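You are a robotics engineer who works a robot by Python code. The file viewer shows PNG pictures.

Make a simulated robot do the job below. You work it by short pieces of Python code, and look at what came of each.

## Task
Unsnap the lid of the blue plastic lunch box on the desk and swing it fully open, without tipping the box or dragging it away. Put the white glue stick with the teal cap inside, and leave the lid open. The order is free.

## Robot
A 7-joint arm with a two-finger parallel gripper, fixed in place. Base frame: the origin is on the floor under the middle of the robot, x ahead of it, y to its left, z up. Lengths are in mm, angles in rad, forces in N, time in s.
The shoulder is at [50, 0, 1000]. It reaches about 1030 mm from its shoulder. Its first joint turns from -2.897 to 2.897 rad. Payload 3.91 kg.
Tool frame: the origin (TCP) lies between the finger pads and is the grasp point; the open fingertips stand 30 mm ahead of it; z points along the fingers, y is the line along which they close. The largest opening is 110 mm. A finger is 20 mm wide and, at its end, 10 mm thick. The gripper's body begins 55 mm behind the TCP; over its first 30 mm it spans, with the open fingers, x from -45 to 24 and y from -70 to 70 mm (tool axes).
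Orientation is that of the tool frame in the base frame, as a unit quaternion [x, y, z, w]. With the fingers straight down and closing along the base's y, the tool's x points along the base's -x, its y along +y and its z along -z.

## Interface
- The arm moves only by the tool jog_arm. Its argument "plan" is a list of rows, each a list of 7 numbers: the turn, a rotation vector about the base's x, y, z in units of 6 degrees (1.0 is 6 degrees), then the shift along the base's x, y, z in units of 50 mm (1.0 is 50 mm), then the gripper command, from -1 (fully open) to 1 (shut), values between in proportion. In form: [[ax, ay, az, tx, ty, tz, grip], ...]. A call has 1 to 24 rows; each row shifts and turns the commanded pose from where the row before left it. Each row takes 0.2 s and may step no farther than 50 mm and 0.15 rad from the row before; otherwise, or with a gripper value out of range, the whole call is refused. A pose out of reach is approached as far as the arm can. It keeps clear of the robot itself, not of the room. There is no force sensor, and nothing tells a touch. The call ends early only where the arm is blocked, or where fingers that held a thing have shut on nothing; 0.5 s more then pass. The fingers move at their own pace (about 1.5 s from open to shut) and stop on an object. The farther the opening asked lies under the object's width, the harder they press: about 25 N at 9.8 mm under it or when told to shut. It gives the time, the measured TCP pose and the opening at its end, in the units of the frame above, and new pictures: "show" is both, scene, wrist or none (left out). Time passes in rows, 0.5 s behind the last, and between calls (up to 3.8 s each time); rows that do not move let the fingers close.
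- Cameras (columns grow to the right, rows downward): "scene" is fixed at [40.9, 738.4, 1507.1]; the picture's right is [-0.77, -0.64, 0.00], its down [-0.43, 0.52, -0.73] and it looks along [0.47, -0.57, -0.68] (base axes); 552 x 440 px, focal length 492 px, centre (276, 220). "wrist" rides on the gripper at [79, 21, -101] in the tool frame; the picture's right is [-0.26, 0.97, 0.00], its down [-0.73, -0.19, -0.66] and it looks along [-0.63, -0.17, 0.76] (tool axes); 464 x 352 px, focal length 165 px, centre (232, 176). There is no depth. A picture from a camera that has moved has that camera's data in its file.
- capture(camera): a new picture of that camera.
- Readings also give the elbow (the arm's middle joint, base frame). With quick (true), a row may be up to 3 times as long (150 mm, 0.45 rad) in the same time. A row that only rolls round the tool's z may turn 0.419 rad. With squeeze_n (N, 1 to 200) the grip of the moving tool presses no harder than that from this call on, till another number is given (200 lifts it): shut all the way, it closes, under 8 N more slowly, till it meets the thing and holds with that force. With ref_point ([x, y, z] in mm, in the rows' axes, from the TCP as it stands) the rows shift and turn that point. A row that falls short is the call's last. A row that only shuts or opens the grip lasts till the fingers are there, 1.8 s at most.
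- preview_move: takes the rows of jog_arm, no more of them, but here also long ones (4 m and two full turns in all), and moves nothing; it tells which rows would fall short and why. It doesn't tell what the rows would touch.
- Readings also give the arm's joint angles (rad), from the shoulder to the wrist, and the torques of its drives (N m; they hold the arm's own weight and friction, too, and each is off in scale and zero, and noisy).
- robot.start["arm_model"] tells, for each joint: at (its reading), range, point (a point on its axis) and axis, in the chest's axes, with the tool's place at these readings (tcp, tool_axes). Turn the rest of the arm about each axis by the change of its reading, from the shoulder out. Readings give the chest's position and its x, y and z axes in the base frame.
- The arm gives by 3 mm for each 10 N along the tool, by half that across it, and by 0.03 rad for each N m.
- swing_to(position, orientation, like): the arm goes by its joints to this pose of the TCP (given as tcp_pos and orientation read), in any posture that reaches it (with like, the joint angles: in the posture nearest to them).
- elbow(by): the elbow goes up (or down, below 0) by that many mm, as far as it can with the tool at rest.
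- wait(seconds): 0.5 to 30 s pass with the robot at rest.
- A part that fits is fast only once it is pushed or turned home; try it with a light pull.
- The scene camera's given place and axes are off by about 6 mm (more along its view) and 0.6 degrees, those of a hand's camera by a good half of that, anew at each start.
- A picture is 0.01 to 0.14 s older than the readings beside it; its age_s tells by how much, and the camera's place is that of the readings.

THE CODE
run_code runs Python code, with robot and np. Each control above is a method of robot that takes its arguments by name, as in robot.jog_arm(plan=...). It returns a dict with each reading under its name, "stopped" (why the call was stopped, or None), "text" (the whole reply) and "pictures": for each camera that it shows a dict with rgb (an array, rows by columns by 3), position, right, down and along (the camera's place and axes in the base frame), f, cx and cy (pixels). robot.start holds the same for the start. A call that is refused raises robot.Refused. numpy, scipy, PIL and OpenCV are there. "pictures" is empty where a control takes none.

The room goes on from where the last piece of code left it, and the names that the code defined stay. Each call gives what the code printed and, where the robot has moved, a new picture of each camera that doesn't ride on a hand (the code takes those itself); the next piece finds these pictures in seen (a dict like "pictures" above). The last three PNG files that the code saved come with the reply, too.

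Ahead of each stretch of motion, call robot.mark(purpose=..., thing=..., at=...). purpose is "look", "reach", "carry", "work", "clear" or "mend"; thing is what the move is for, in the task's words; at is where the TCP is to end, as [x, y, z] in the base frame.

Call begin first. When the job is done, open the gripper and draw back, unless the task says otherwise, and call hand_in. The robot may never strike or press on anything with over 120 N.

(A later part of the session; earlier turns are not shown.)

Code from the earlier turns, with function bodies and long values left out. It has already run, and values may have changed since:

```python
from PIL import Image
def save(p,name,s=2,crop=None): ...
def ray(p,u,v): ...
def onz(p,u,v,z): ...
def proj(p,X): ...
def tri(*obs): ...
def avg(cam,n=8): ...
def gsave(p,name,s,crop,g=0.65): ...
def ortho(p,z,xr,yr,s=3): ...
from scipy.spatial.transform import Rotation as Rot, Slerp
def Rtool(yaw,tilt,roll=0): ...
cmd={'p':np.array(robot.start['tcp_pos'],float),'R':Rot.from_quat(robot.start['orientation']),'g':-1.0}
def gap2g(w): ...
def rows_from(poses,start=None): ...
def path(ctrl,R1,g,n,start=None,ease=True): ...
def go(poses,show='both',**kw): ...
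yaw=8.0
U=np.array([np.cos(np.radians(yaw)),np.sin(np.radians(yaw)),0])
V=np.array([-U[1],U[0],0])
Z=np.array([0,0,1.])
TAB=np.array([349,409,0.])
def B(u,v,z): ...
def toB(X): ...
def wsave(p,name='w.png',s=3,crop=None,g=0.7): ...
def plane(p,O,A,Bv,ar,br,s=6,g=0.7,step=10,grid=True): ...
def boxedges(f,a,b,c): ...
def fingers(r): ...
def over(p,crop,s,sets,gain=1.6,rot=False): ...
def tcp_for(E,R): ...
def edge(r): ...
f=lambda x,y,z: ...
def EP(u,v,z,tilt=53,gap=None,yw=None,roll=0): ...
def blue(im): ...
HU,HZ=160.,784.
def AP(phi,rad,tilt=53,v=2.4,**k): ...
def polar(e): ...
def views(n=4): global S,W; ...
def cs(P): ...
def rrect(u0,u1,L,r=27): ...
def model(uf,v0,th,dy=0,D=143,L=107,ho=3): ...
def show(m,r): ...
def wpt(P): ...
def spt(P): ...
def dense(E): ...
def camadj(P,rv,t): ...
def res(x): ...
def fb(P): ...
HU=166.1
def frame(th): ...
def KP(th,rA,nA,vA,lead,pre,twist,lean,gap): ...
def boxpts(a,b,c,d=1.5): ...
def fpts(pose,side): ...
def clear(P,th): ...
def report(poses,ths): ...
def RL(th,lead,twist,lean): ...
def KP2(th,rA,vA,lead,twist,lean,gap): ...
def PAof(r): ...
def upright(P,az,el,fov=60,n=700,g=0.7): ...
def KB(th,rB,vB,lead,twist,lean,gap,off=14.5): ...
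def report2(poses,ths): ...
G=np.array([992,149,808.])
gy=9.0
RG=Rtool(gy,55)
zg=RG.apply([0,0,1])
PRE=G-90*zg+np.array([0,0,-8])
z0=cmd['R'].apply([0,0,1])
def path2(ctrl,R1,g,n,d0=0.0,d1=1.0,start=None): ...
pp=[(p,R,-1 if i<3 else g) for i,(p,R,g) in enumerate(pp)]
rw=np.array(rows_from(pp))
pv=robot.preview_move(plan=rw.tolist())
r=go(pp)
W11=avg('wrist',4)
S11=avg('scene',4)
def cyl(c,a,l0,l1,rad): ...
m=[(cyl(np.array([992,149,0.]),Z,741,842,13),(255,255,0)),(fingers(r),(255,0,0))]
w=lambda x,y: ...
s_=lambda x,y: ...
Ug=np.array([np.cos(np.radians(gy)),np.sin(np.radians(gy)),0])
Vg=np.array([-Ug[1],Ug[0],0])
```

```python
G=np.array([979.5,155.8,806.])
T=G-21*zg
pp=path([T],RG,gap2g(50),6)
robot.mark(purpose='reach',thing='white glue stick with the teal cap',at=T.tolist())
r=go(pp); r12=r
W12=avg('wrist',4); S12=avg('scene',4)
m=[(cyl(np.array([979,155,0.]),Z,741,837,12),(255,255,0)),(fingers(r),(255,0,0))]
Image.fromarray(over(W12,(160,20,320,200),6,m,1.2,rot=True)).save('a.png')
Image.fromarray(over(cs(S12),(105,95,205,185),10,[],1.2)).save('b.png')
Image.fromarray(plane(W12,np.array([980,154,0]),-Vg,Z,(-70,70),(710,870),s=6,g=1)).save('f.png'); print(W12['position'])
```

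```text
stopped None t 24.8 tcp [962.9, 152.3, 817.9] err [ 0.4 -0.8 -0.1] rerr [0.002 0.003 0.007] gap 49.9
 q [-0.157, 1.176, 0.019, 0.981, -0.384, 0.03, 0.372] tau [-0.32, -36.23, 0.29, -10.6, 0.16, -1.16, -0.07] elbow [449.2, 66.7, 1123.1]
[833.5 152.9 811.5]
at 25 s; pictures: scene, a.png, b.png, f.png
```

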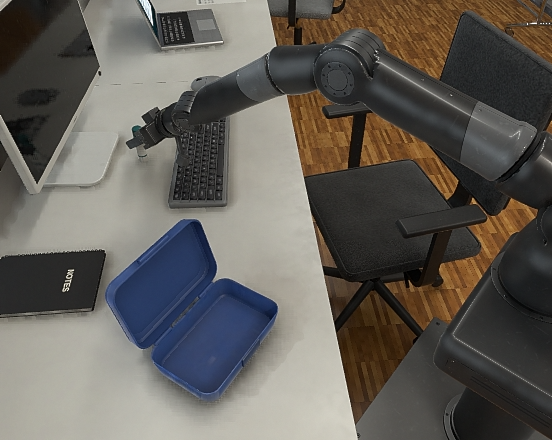

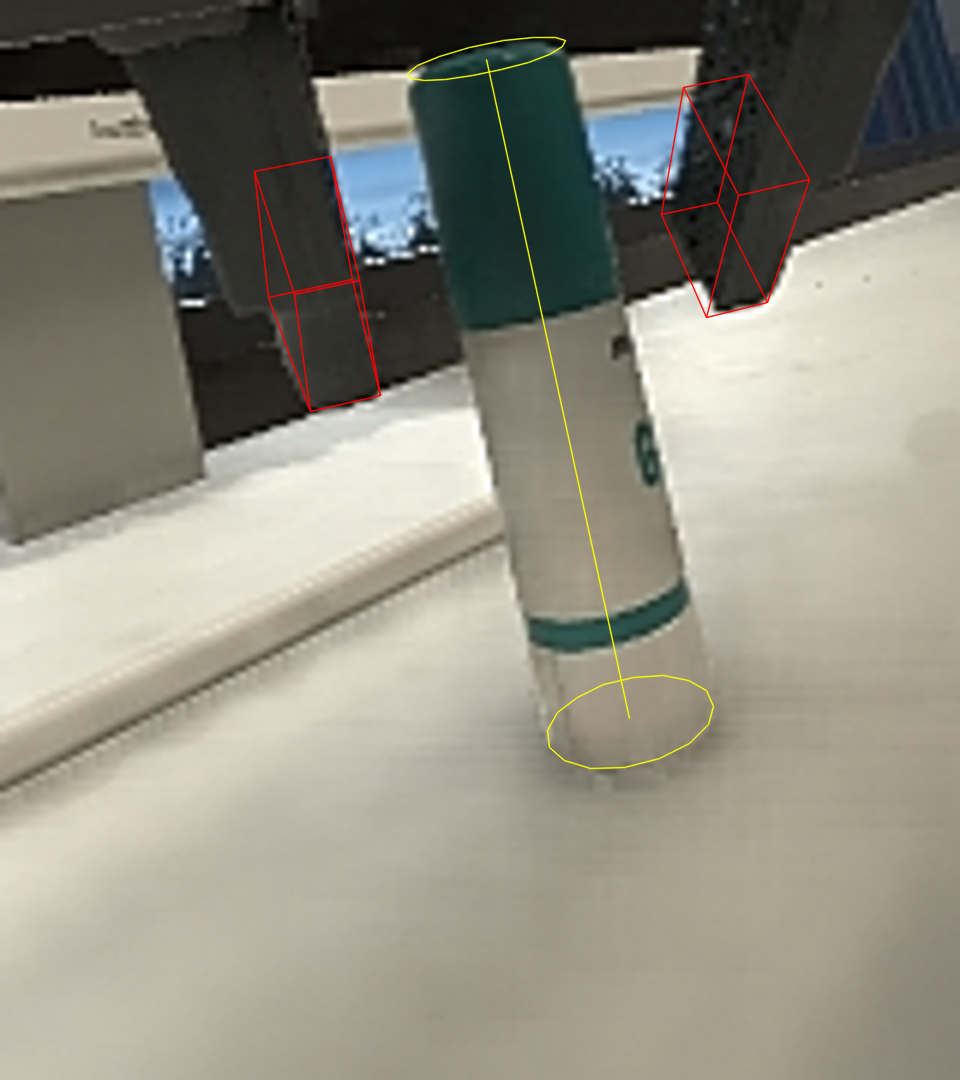

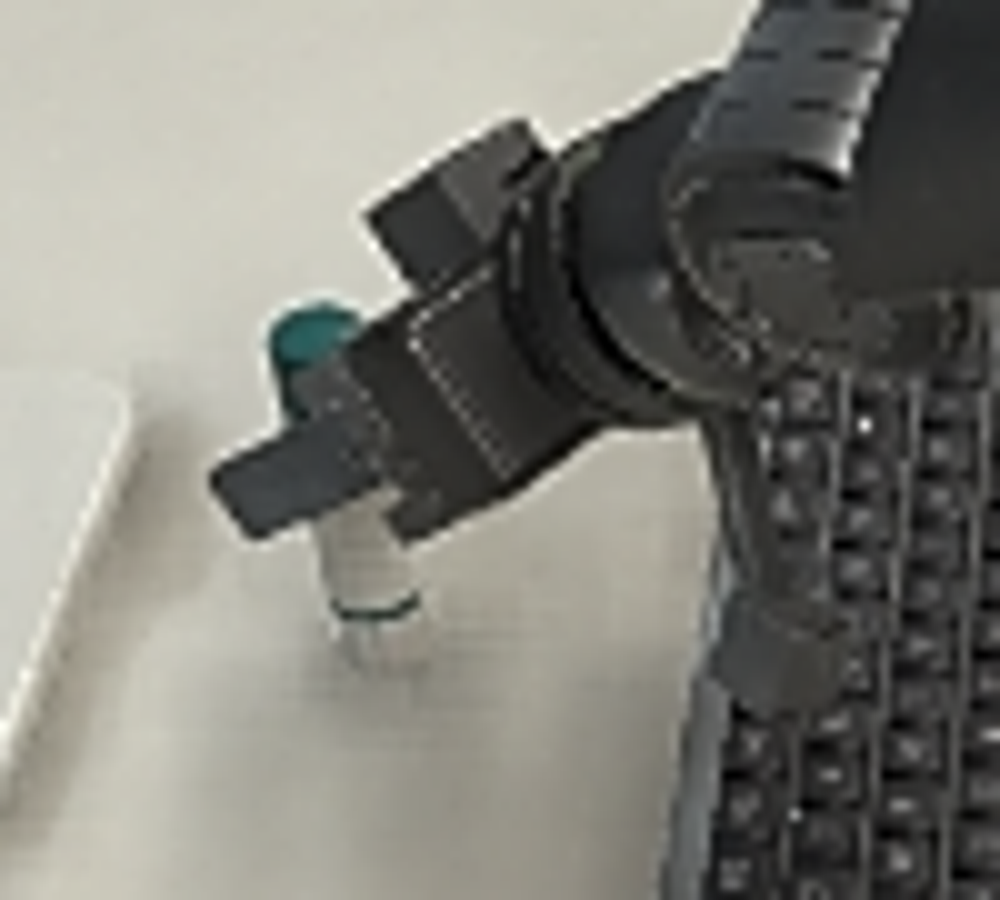

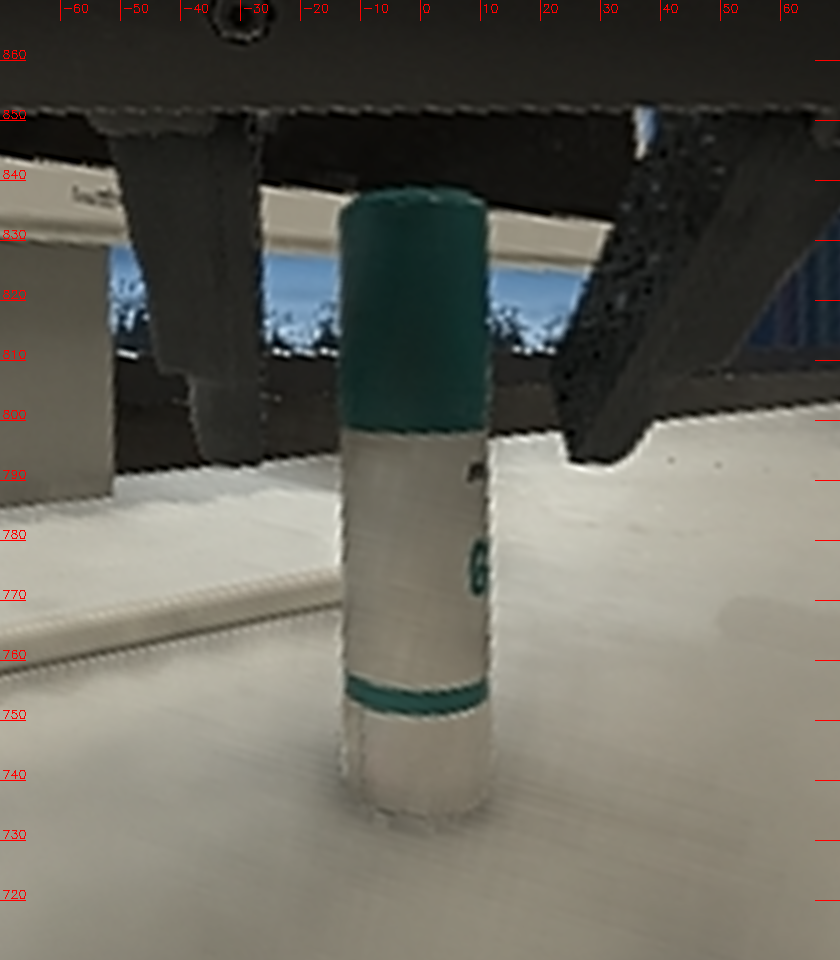

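```python
robot.mark(purpose='reach',thing='grasp the white glue stick with the teal cap',at=cmd['p'].tolist())
r=go([(cmd['p'],cmd['R'],1.0)],squeeze_n=20); r13=r
W13=avg('wrist',4)
Image.fromarray(over(W13,(160,20,320,200),5,[m[0],(fingers(r),(255,0,0))],1.2,rot=True)).save('a.png')
RP=Rtool(yaw+90,-35); zp=RP.apply([0,0,1]); at=RG.inv().apply(Z)
print('stick axis at place',toB(TAB+100*RP.apply(at))/100,'tool z',toB(TAB+100*zp)/100)
GP=B(85,8,757); ABOVE=B(83,8,815)-21*zp
pp=path2([cmd['p']+np.array([-25,0,150]),np.array([690,150,1060]),B(20,-210,1050),B(60,20,990),ABOVE],RP,1,34,0.1,0.88)
rw=np.array(rows_from(pp)); print((np.linalg.norm(rw[:,:3],axis=1)*np.radians(6)).max().round(3),(np.linalg.norm(rw[:,3:6],axis=1)*50).round())
def hand(ps):
    p,R,g=ps
    stick=np.array([0,0,21])+at*np.linspace(-65,31,20)[:,None]
    body=np.r_[boxpts((-45,24),(-70,70),(-85,-55),4),boxpts((-45,45),(-50,50),(-250,-85),6),boxpts((55,105),(-4,46),(-126,-76),5),boxpts((-10,10),(-30,30),(-55,30),3)]
    return p+R.apply(stick),p+R.apply(body)
def lid_d(P):
    er,en=frame(105); d=P-B(HU,0,HZ); q=np.c_[d@er-74,d@en-15,d@V]
    return np.linalg.norm(np.maximum(abs(q)-[74,15,107],0),axis=1).min()
for ps in pp:
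    s_,b_=hand(ps); print(toB(ps[0]),'lid',round(lid_d(s_)-12),round(lid_d(b_)),'low',round(s_[:,2].min()),'mon',round(((np.r_[s_,b_]-[915,460,0])@[-0.766,-0.643,0]).min()),'reach',np.linalg.norm(ps[0]-205*ps[1].apply([0,0,1])-[50,0,1000]).round())
print(robot.preview_move(plan=rows_from(pp[1::2]+[(GP-21*zp,RP,1)]))['text'])
```

```text
stopped None t 26.4 tcp [963.1, 152.3, 818.2] err [ 0.6 -0.8  0.2] rerr [0.001 0.003 0.006] gap 23.6
 q [-0.157, 1.176, 0.019, 0.981, -0.384, 0.031, 0.372] tau [-0.58, -34.88, 0.3, -10.85, 0.08, -0.94, -0.09] elbow [449.2, 66.7, 1123.1]
stick axis at place [-0.  1.  0.] tool z [ 0.    -0.574 -0.819]
0.094 [10. 12. 14. 17. 19. 21. 24. 26. 29. 31. 33. 35. 36. 37. 37. 37. 36. 35.
 34. 32. 30. 29. 27. 25. 24. 22. 21. 20. 18. 17. 16. 14. 12. 10.]
[ 569.9 -338.5  827.9] lid 417 214 low 751 mon 121 reach 757.0
[ 566.4 -338.   839.7] lid 412 213 low 763 mon 124 reach 753.0
[ 560.9 -337.2  853. ] lid 405 212 low 776 mon 128 reach 747.0
[ 553.1 -336.1  867.6] lid 396 214 low 790 mon 134 reach 741.0
[ 542.4 -334.4  883. ] lid 386 219 low 805 mon 143 reach 734.0
[ 528.6 -332.   899.1] lid 372 225 low 821 mon 155 reach 726.0
[ 511.5 -328.9  915.2] lid 356 228 low 837 mon 169 reach 715.0
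[ 491.  -324.8  931.2] lid 336 222 low 853 mon 186 reach 703.0
[ 467.2 -319.5  946.6] lid 314 218 low 869 mon 205 reach 689.0
[ 440.4 -312.9  961.2] lid 290 205 low 884 mon 227 reach 674.0
[ 411.  -304.8  974.5] lid 264 191 low 899 mon 250 reach 657.0
[ 379.5 -295.1  986.4] lid 238 176 low 912 mon 274 reach 640.0
[ 346.6 -283.6  996.5] lid 212 164 low 924 mon 298 reach 623.0
[ 313.1 -270.3 1004.8] lid 187 155 low 934 mon 319 reach 607.0
[ 279.6 -255.2 1011. ] lid 163 143 low 943 mon 334 reach 591.0
[ 246.9 -238.3 1015.1] lid 141 123 low 950 mon 344 reach 578.0
[ 215.8 -219.8 1016.9] lid 121 104 low 955 mon 353 reach 566.0
[ 187.  -199.9 1016.5] lid 102 92 low 958 mon 359 reach 558.0
[ 161.  -178.8 1013.9] lid 90 90 low 959 mon 363 reach 554.0
[ 138.3 -156.9 1009.1] lid 85 90 low 958 mon 364 reach 553.0
[ 119.  -134.7 1002.4] lid 88 83 low 956 mon 363 reach 556.0
[ 103.2 -112.5  993.7] lid 95 81 low 951 mon 358 reach 562.0
[ 91.  -90.9 983.3] lid 102 85 low 944 mon 349 reach 570.0
[ 82.2 -70.4 971.4] lid 107 90 low 936 mon 335 reach 581.0
[ 76.3 -51.5 958.2] lid 110 91 low 927 mon 320 reach 594.0
[ 72.9 -34.4 944. ] lid 111 79 low 916 mon 306 reach 607.0
[ 71.6 -19.6 929. ] lid 110 68 low 904 mon 292 reach 620.0
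[ 71.9  -7.2 913.6] lid 106 62 low 892 mon 279 reach 633.0
[ 73.2   2.6 898. ] lid 102 56 low 879 mon 268 reach 644.0
[ 75.2  10.  882.8] lid 97 51 low 866 mon 259 reach 653.0
[ 77.4  15.  868.2] lid 91 45 low 851 mon 255 reach 658.0
[ 79.5  18.1 854.6] lid 85 39 low 837 mon 251 reach 661.0
[ 81.4  19.6 842.5] lid 80 34 low 825 mon 249 reach 663.0
[ 83.   20.  832.2] lid 76 30 low 815 mon 247 reach 664.0
every row is in reach
at 26 s; pictures: scene, a.png
```

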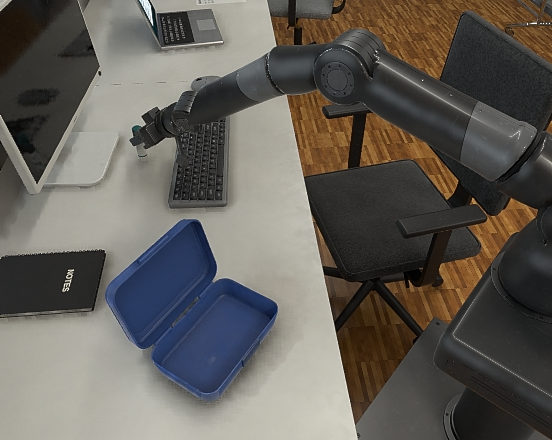

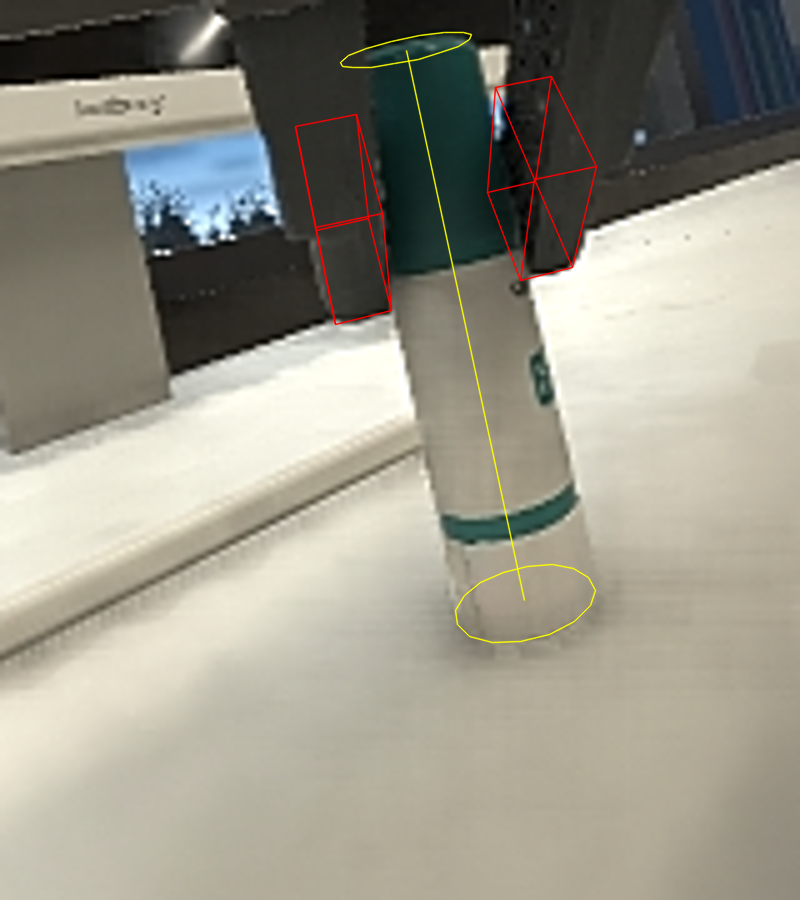

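```python
ctrl=[cmd['p']+np.array([-25,0,130]),np.array([690,150,1010]),B(10,-215,1010),B(55,15,960),ABOVE]
dn=np.array([cmd['p']]+[p for p,_,_ in path(ctrl,RP,1,400,ease=False)]); sL=np.r_[0,np.cumsum(np.linalg.norm(np.diff(dn,axis=0),axis=1))]
wv=np.minimum(1,np.minimum((np.arange(24)+0.9)/4.5,(24-np.arange(24)+0.4)/7)); sv=np.cumsum(wv)/wv.sum()*sL[-1]
rot=path2(ctrl,RP,1,24,0.08,0.88)
pp=[(np.array([np.interp(s,sL,dn[:,k]) for k in range(3)]),R,1) for s,(_,R,_) in zip(sv,rot)]
rw=np.array(rows_from(pp)); mr=(np.linalg.norm(rw[:,:3],axis=1)*np.radians(6)).max(); ms=(np.linalg.norm(rw[:,3:6],axis=1)*50).max()
cl=[(round(lid_d(hand(ps)[0])-12),round(lid_d(hand(ps)[1]))) for ps in pp]; print(mr,ms,cl)
pv=robot.preview_move(plan=rw.tolist())['text']; print(pv)
if mr<0.15 and ms<50 and min(min(c) for c in cl)>=28 and pv.startswith('every row'):
    robot.mark(purpose='carry',thing='white glue stick with the teal cap',at=(GP-21*zp).tolist())
    r=go(pp); r14=r
    views(); W14,S14=W,S
    Rm=Rot.from_quat(r['orientation'])
    show(model(24.7,0,105,0,137.5,106.5,4)+[(cyl(np.array(r['tcp_pos'])+Rm.apply([0,0,21]),Rm.apply(at),-65,31,12),(255,0,255))],r)
```

```text
0.13021256496982025 41.2405243040407 [(417, 214), (409, 212), (394, 216), (369, 221), (337, 219), (303, 206), (269, 184), (235, 164), (201, 146), (169, 127), (138, 109), (111, 97), (86, 88), (68, 85), (67, 77), (82, 72), (99, 82), (109, 75), (109, 66), (103, 58), (95, 49), (87, 40), (80, 34), (76, 30)]
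every row is in reach
stopped None t 31.7 tcp [429.4, 439.8, 831.1] err [ 1.  -0.6 -1.1] rerr [-0.001 -0.001  0.002] gap 23.6
 q [-0.67, 0.927, 0.51, 1.461, -0.735, 1.473, -0.286] tau [-0.11, -28.7, 4.69, -8.01, -0.23, 0.4, -0.08] elbow [313.7, 235.9, 1226.4]
at 32 s; pictures: scene, b.png, f.png
```

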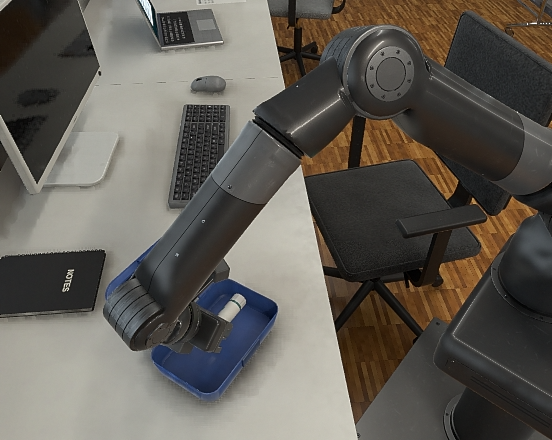

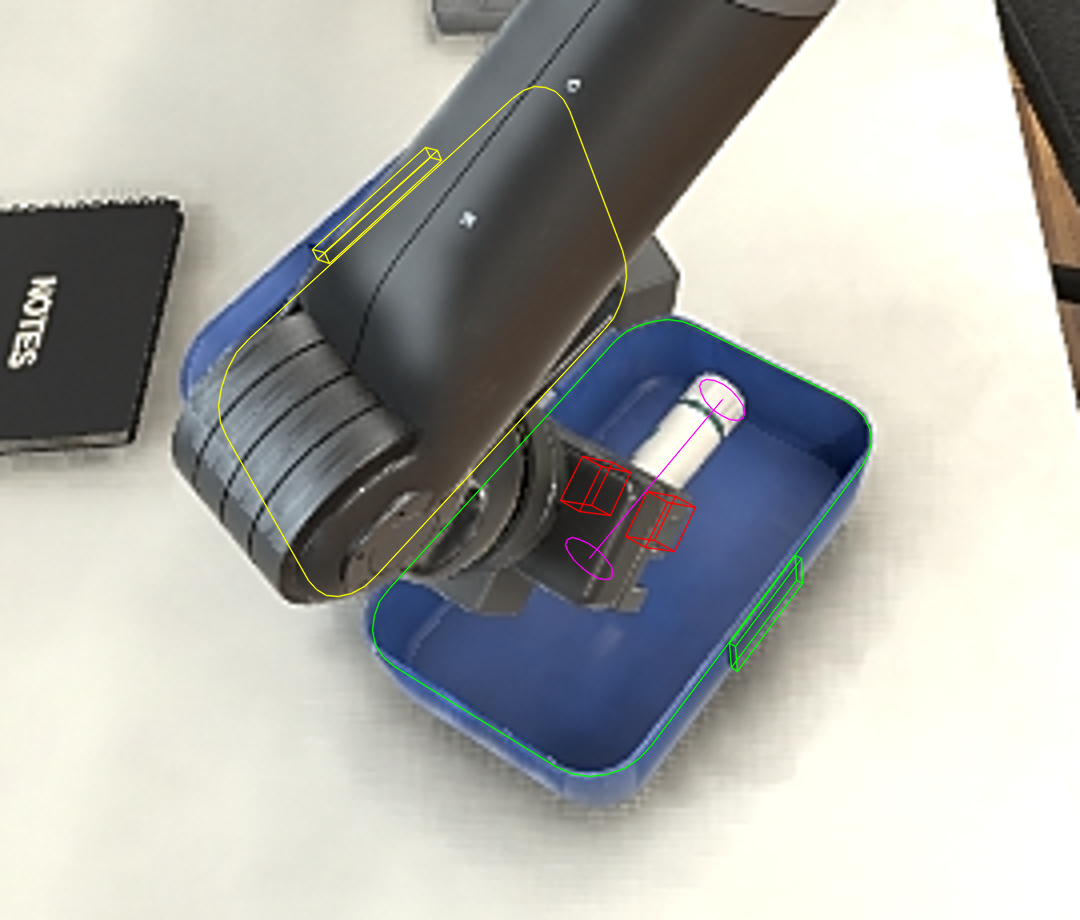

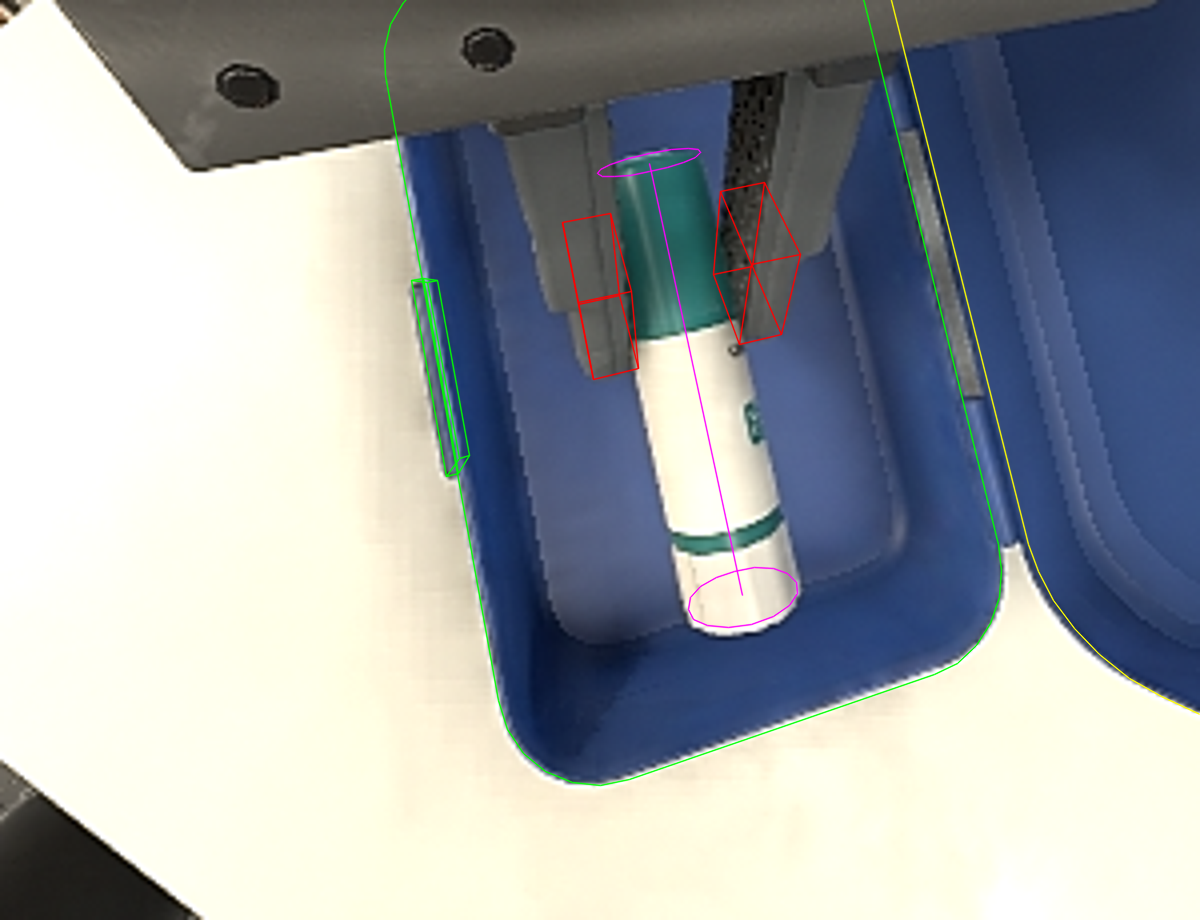

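```python
GP=B(83,8,758.5); T=GP-21*zp
pp=[(cmd['p']+(T-cmd['p'])*t,RP,1) for t in (0.17,0.42,0.66,0.84,0.95,1)]
robot.mark(purpose='carry',thing='white glue stick with the teal cap',at=T.tolist())
r=go(pp); views(); W15,S15=W,S
Rm=Rot.from_quat(r['orientation'])
show(model(24.7,0,105,0,137.5,106.5,4)+[(cyl(np.array(r['tcp_pos'])+Rm.apply([0,0,21]),Rm.apply(at),-65,31,12),(255,0,255))],r)
```

```text
stopped None t 33.2 tcp [428.7, 440.7, 775.1] err [ 0.3  0.3 -0.6] rerr [-0.001 -0.001  0.002] gap 23.6
 q [-0.677, 1.019, 0.497, 1.45, -0.777, 1.412, -0.244] tau [-0.52, -30.73, 4.77, -7.38, -0.16, 0.43, -0.11] elbow [331.8, 251.0, 1192.1]
at 33 s; pictures: scene, b.png, f.png
```

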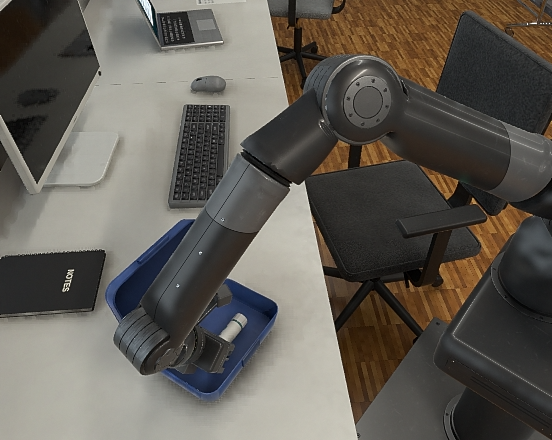

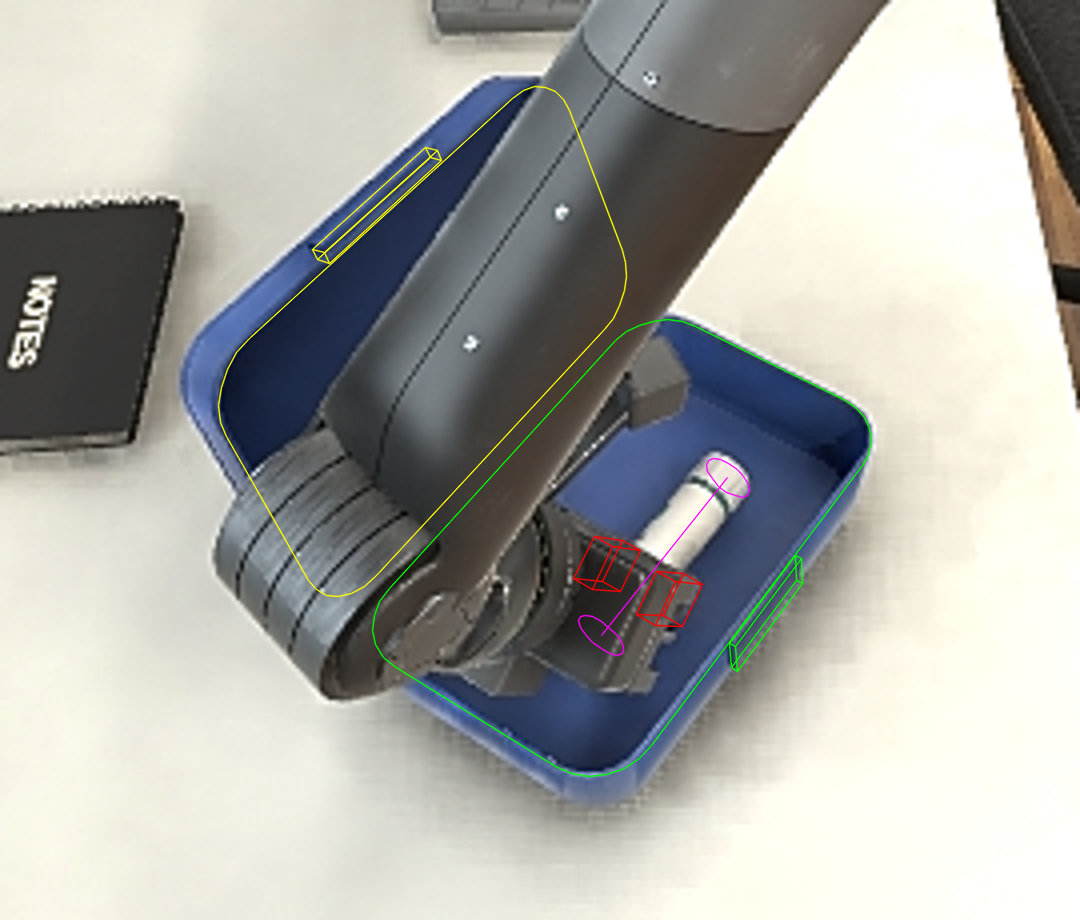

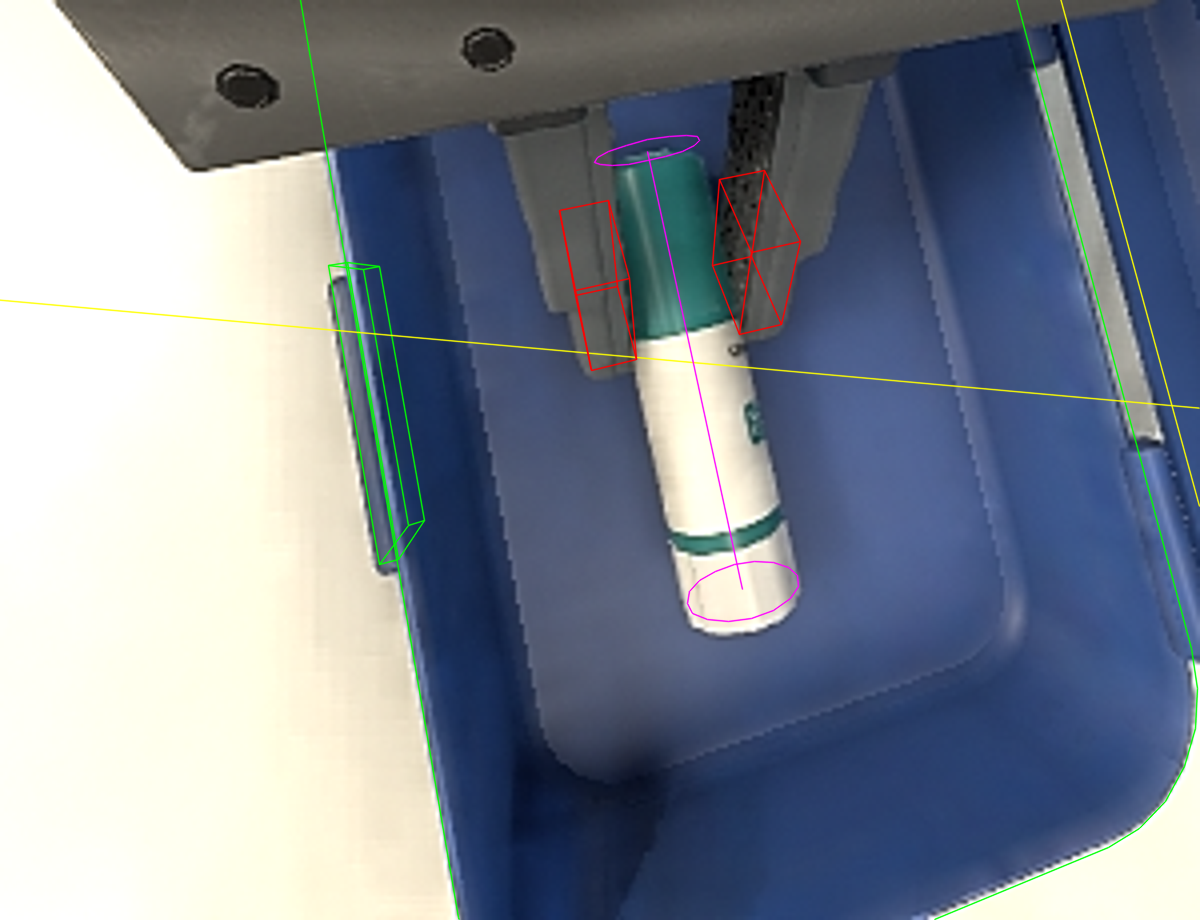

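```python
END=B(-10,-40,985)
robot.mark(purpose='clear',thing='white glue stick with the teal cap',at=END.tolist())
p0=cmd['p'].copy()
up=path2([p0+120*Z-5*U,END],Rtool(yaw+80,-15),gap2g(44),10,0.35,1.0)
up=[(p,R,g if i<4 else -1) for i,(p,R,g) in enumerate(up)]
print([round(lid_d(hand(ps)[1])) for ps in up],[round(ps[0][2]) for ps in up])
r=go([(p0,RP,gap2g(44))]+up); views(); print(fb(S))
show(model(24.7,0,105,0,137.5,106.5,4),r)
Image.fromarray(over(W,(0,0,464,352),2,[],1.3,rot=True)).save('f.png')
```

```text
[20, 27, 38, 52, 69, 88, 109, 133, 154, 168] [789, 809, 834, 861, 888, 914, 939, 959, 975, 985]
stopped None t 36.5 tcp [345.9, 367.1, 984.4] err [ 1.2 -0.9 -0.6] rerr [-0.002  0.004  0.003] gap 109.9
 q [-0.365, 0.396, 0.723, 1.887, -0.394, 1.229, -0.274] tau [-0.81, -17.77, 3.24, -9.51, -0.09, 0.15, -0.13] elbow [219.9, 92.0, 1377.2]
28.25
at 37 s; pictures: scene, b.png, f.png
```

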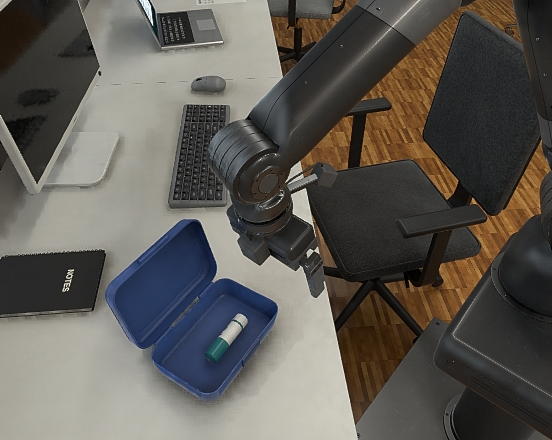

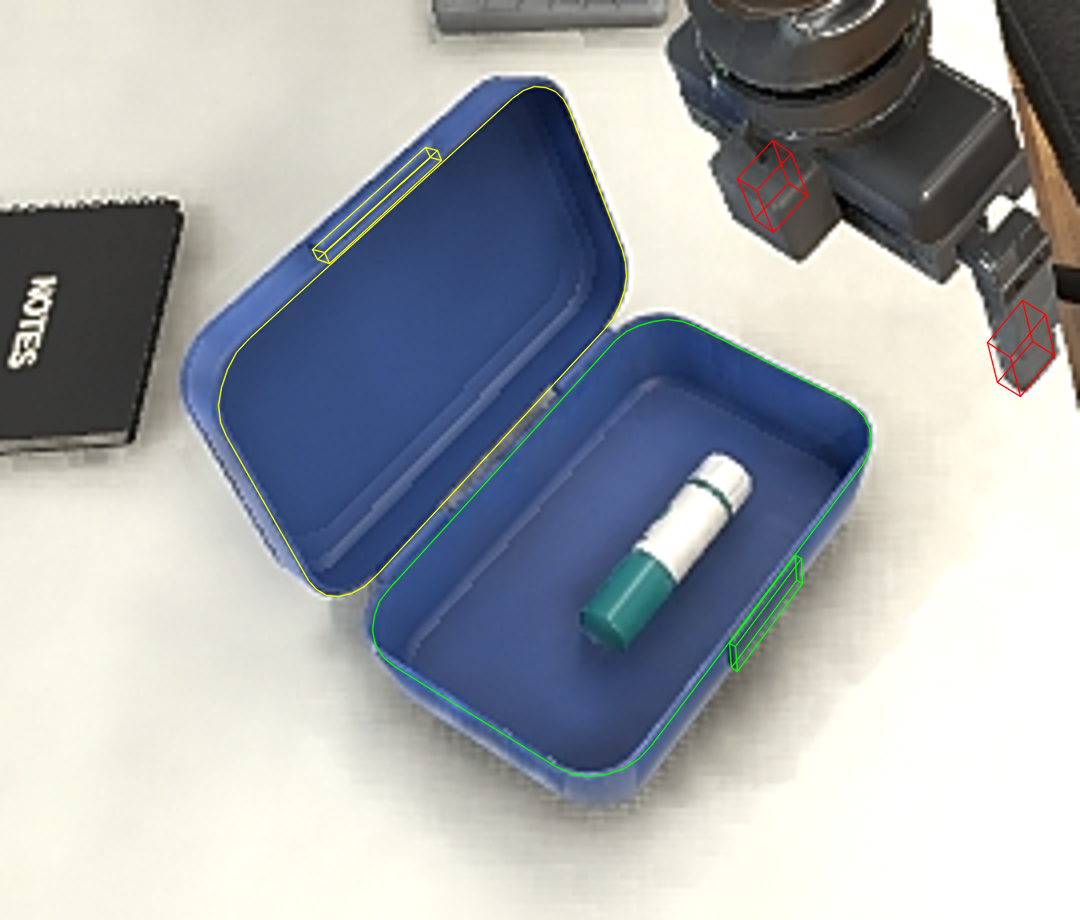

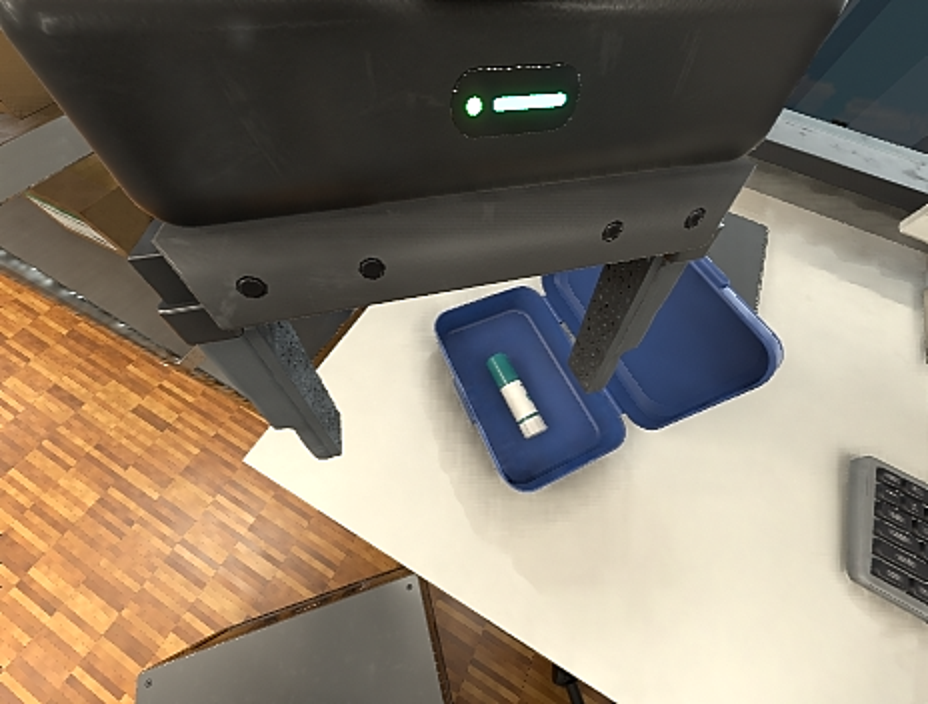

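Request:
hand_in()

```text
Handed in.
```

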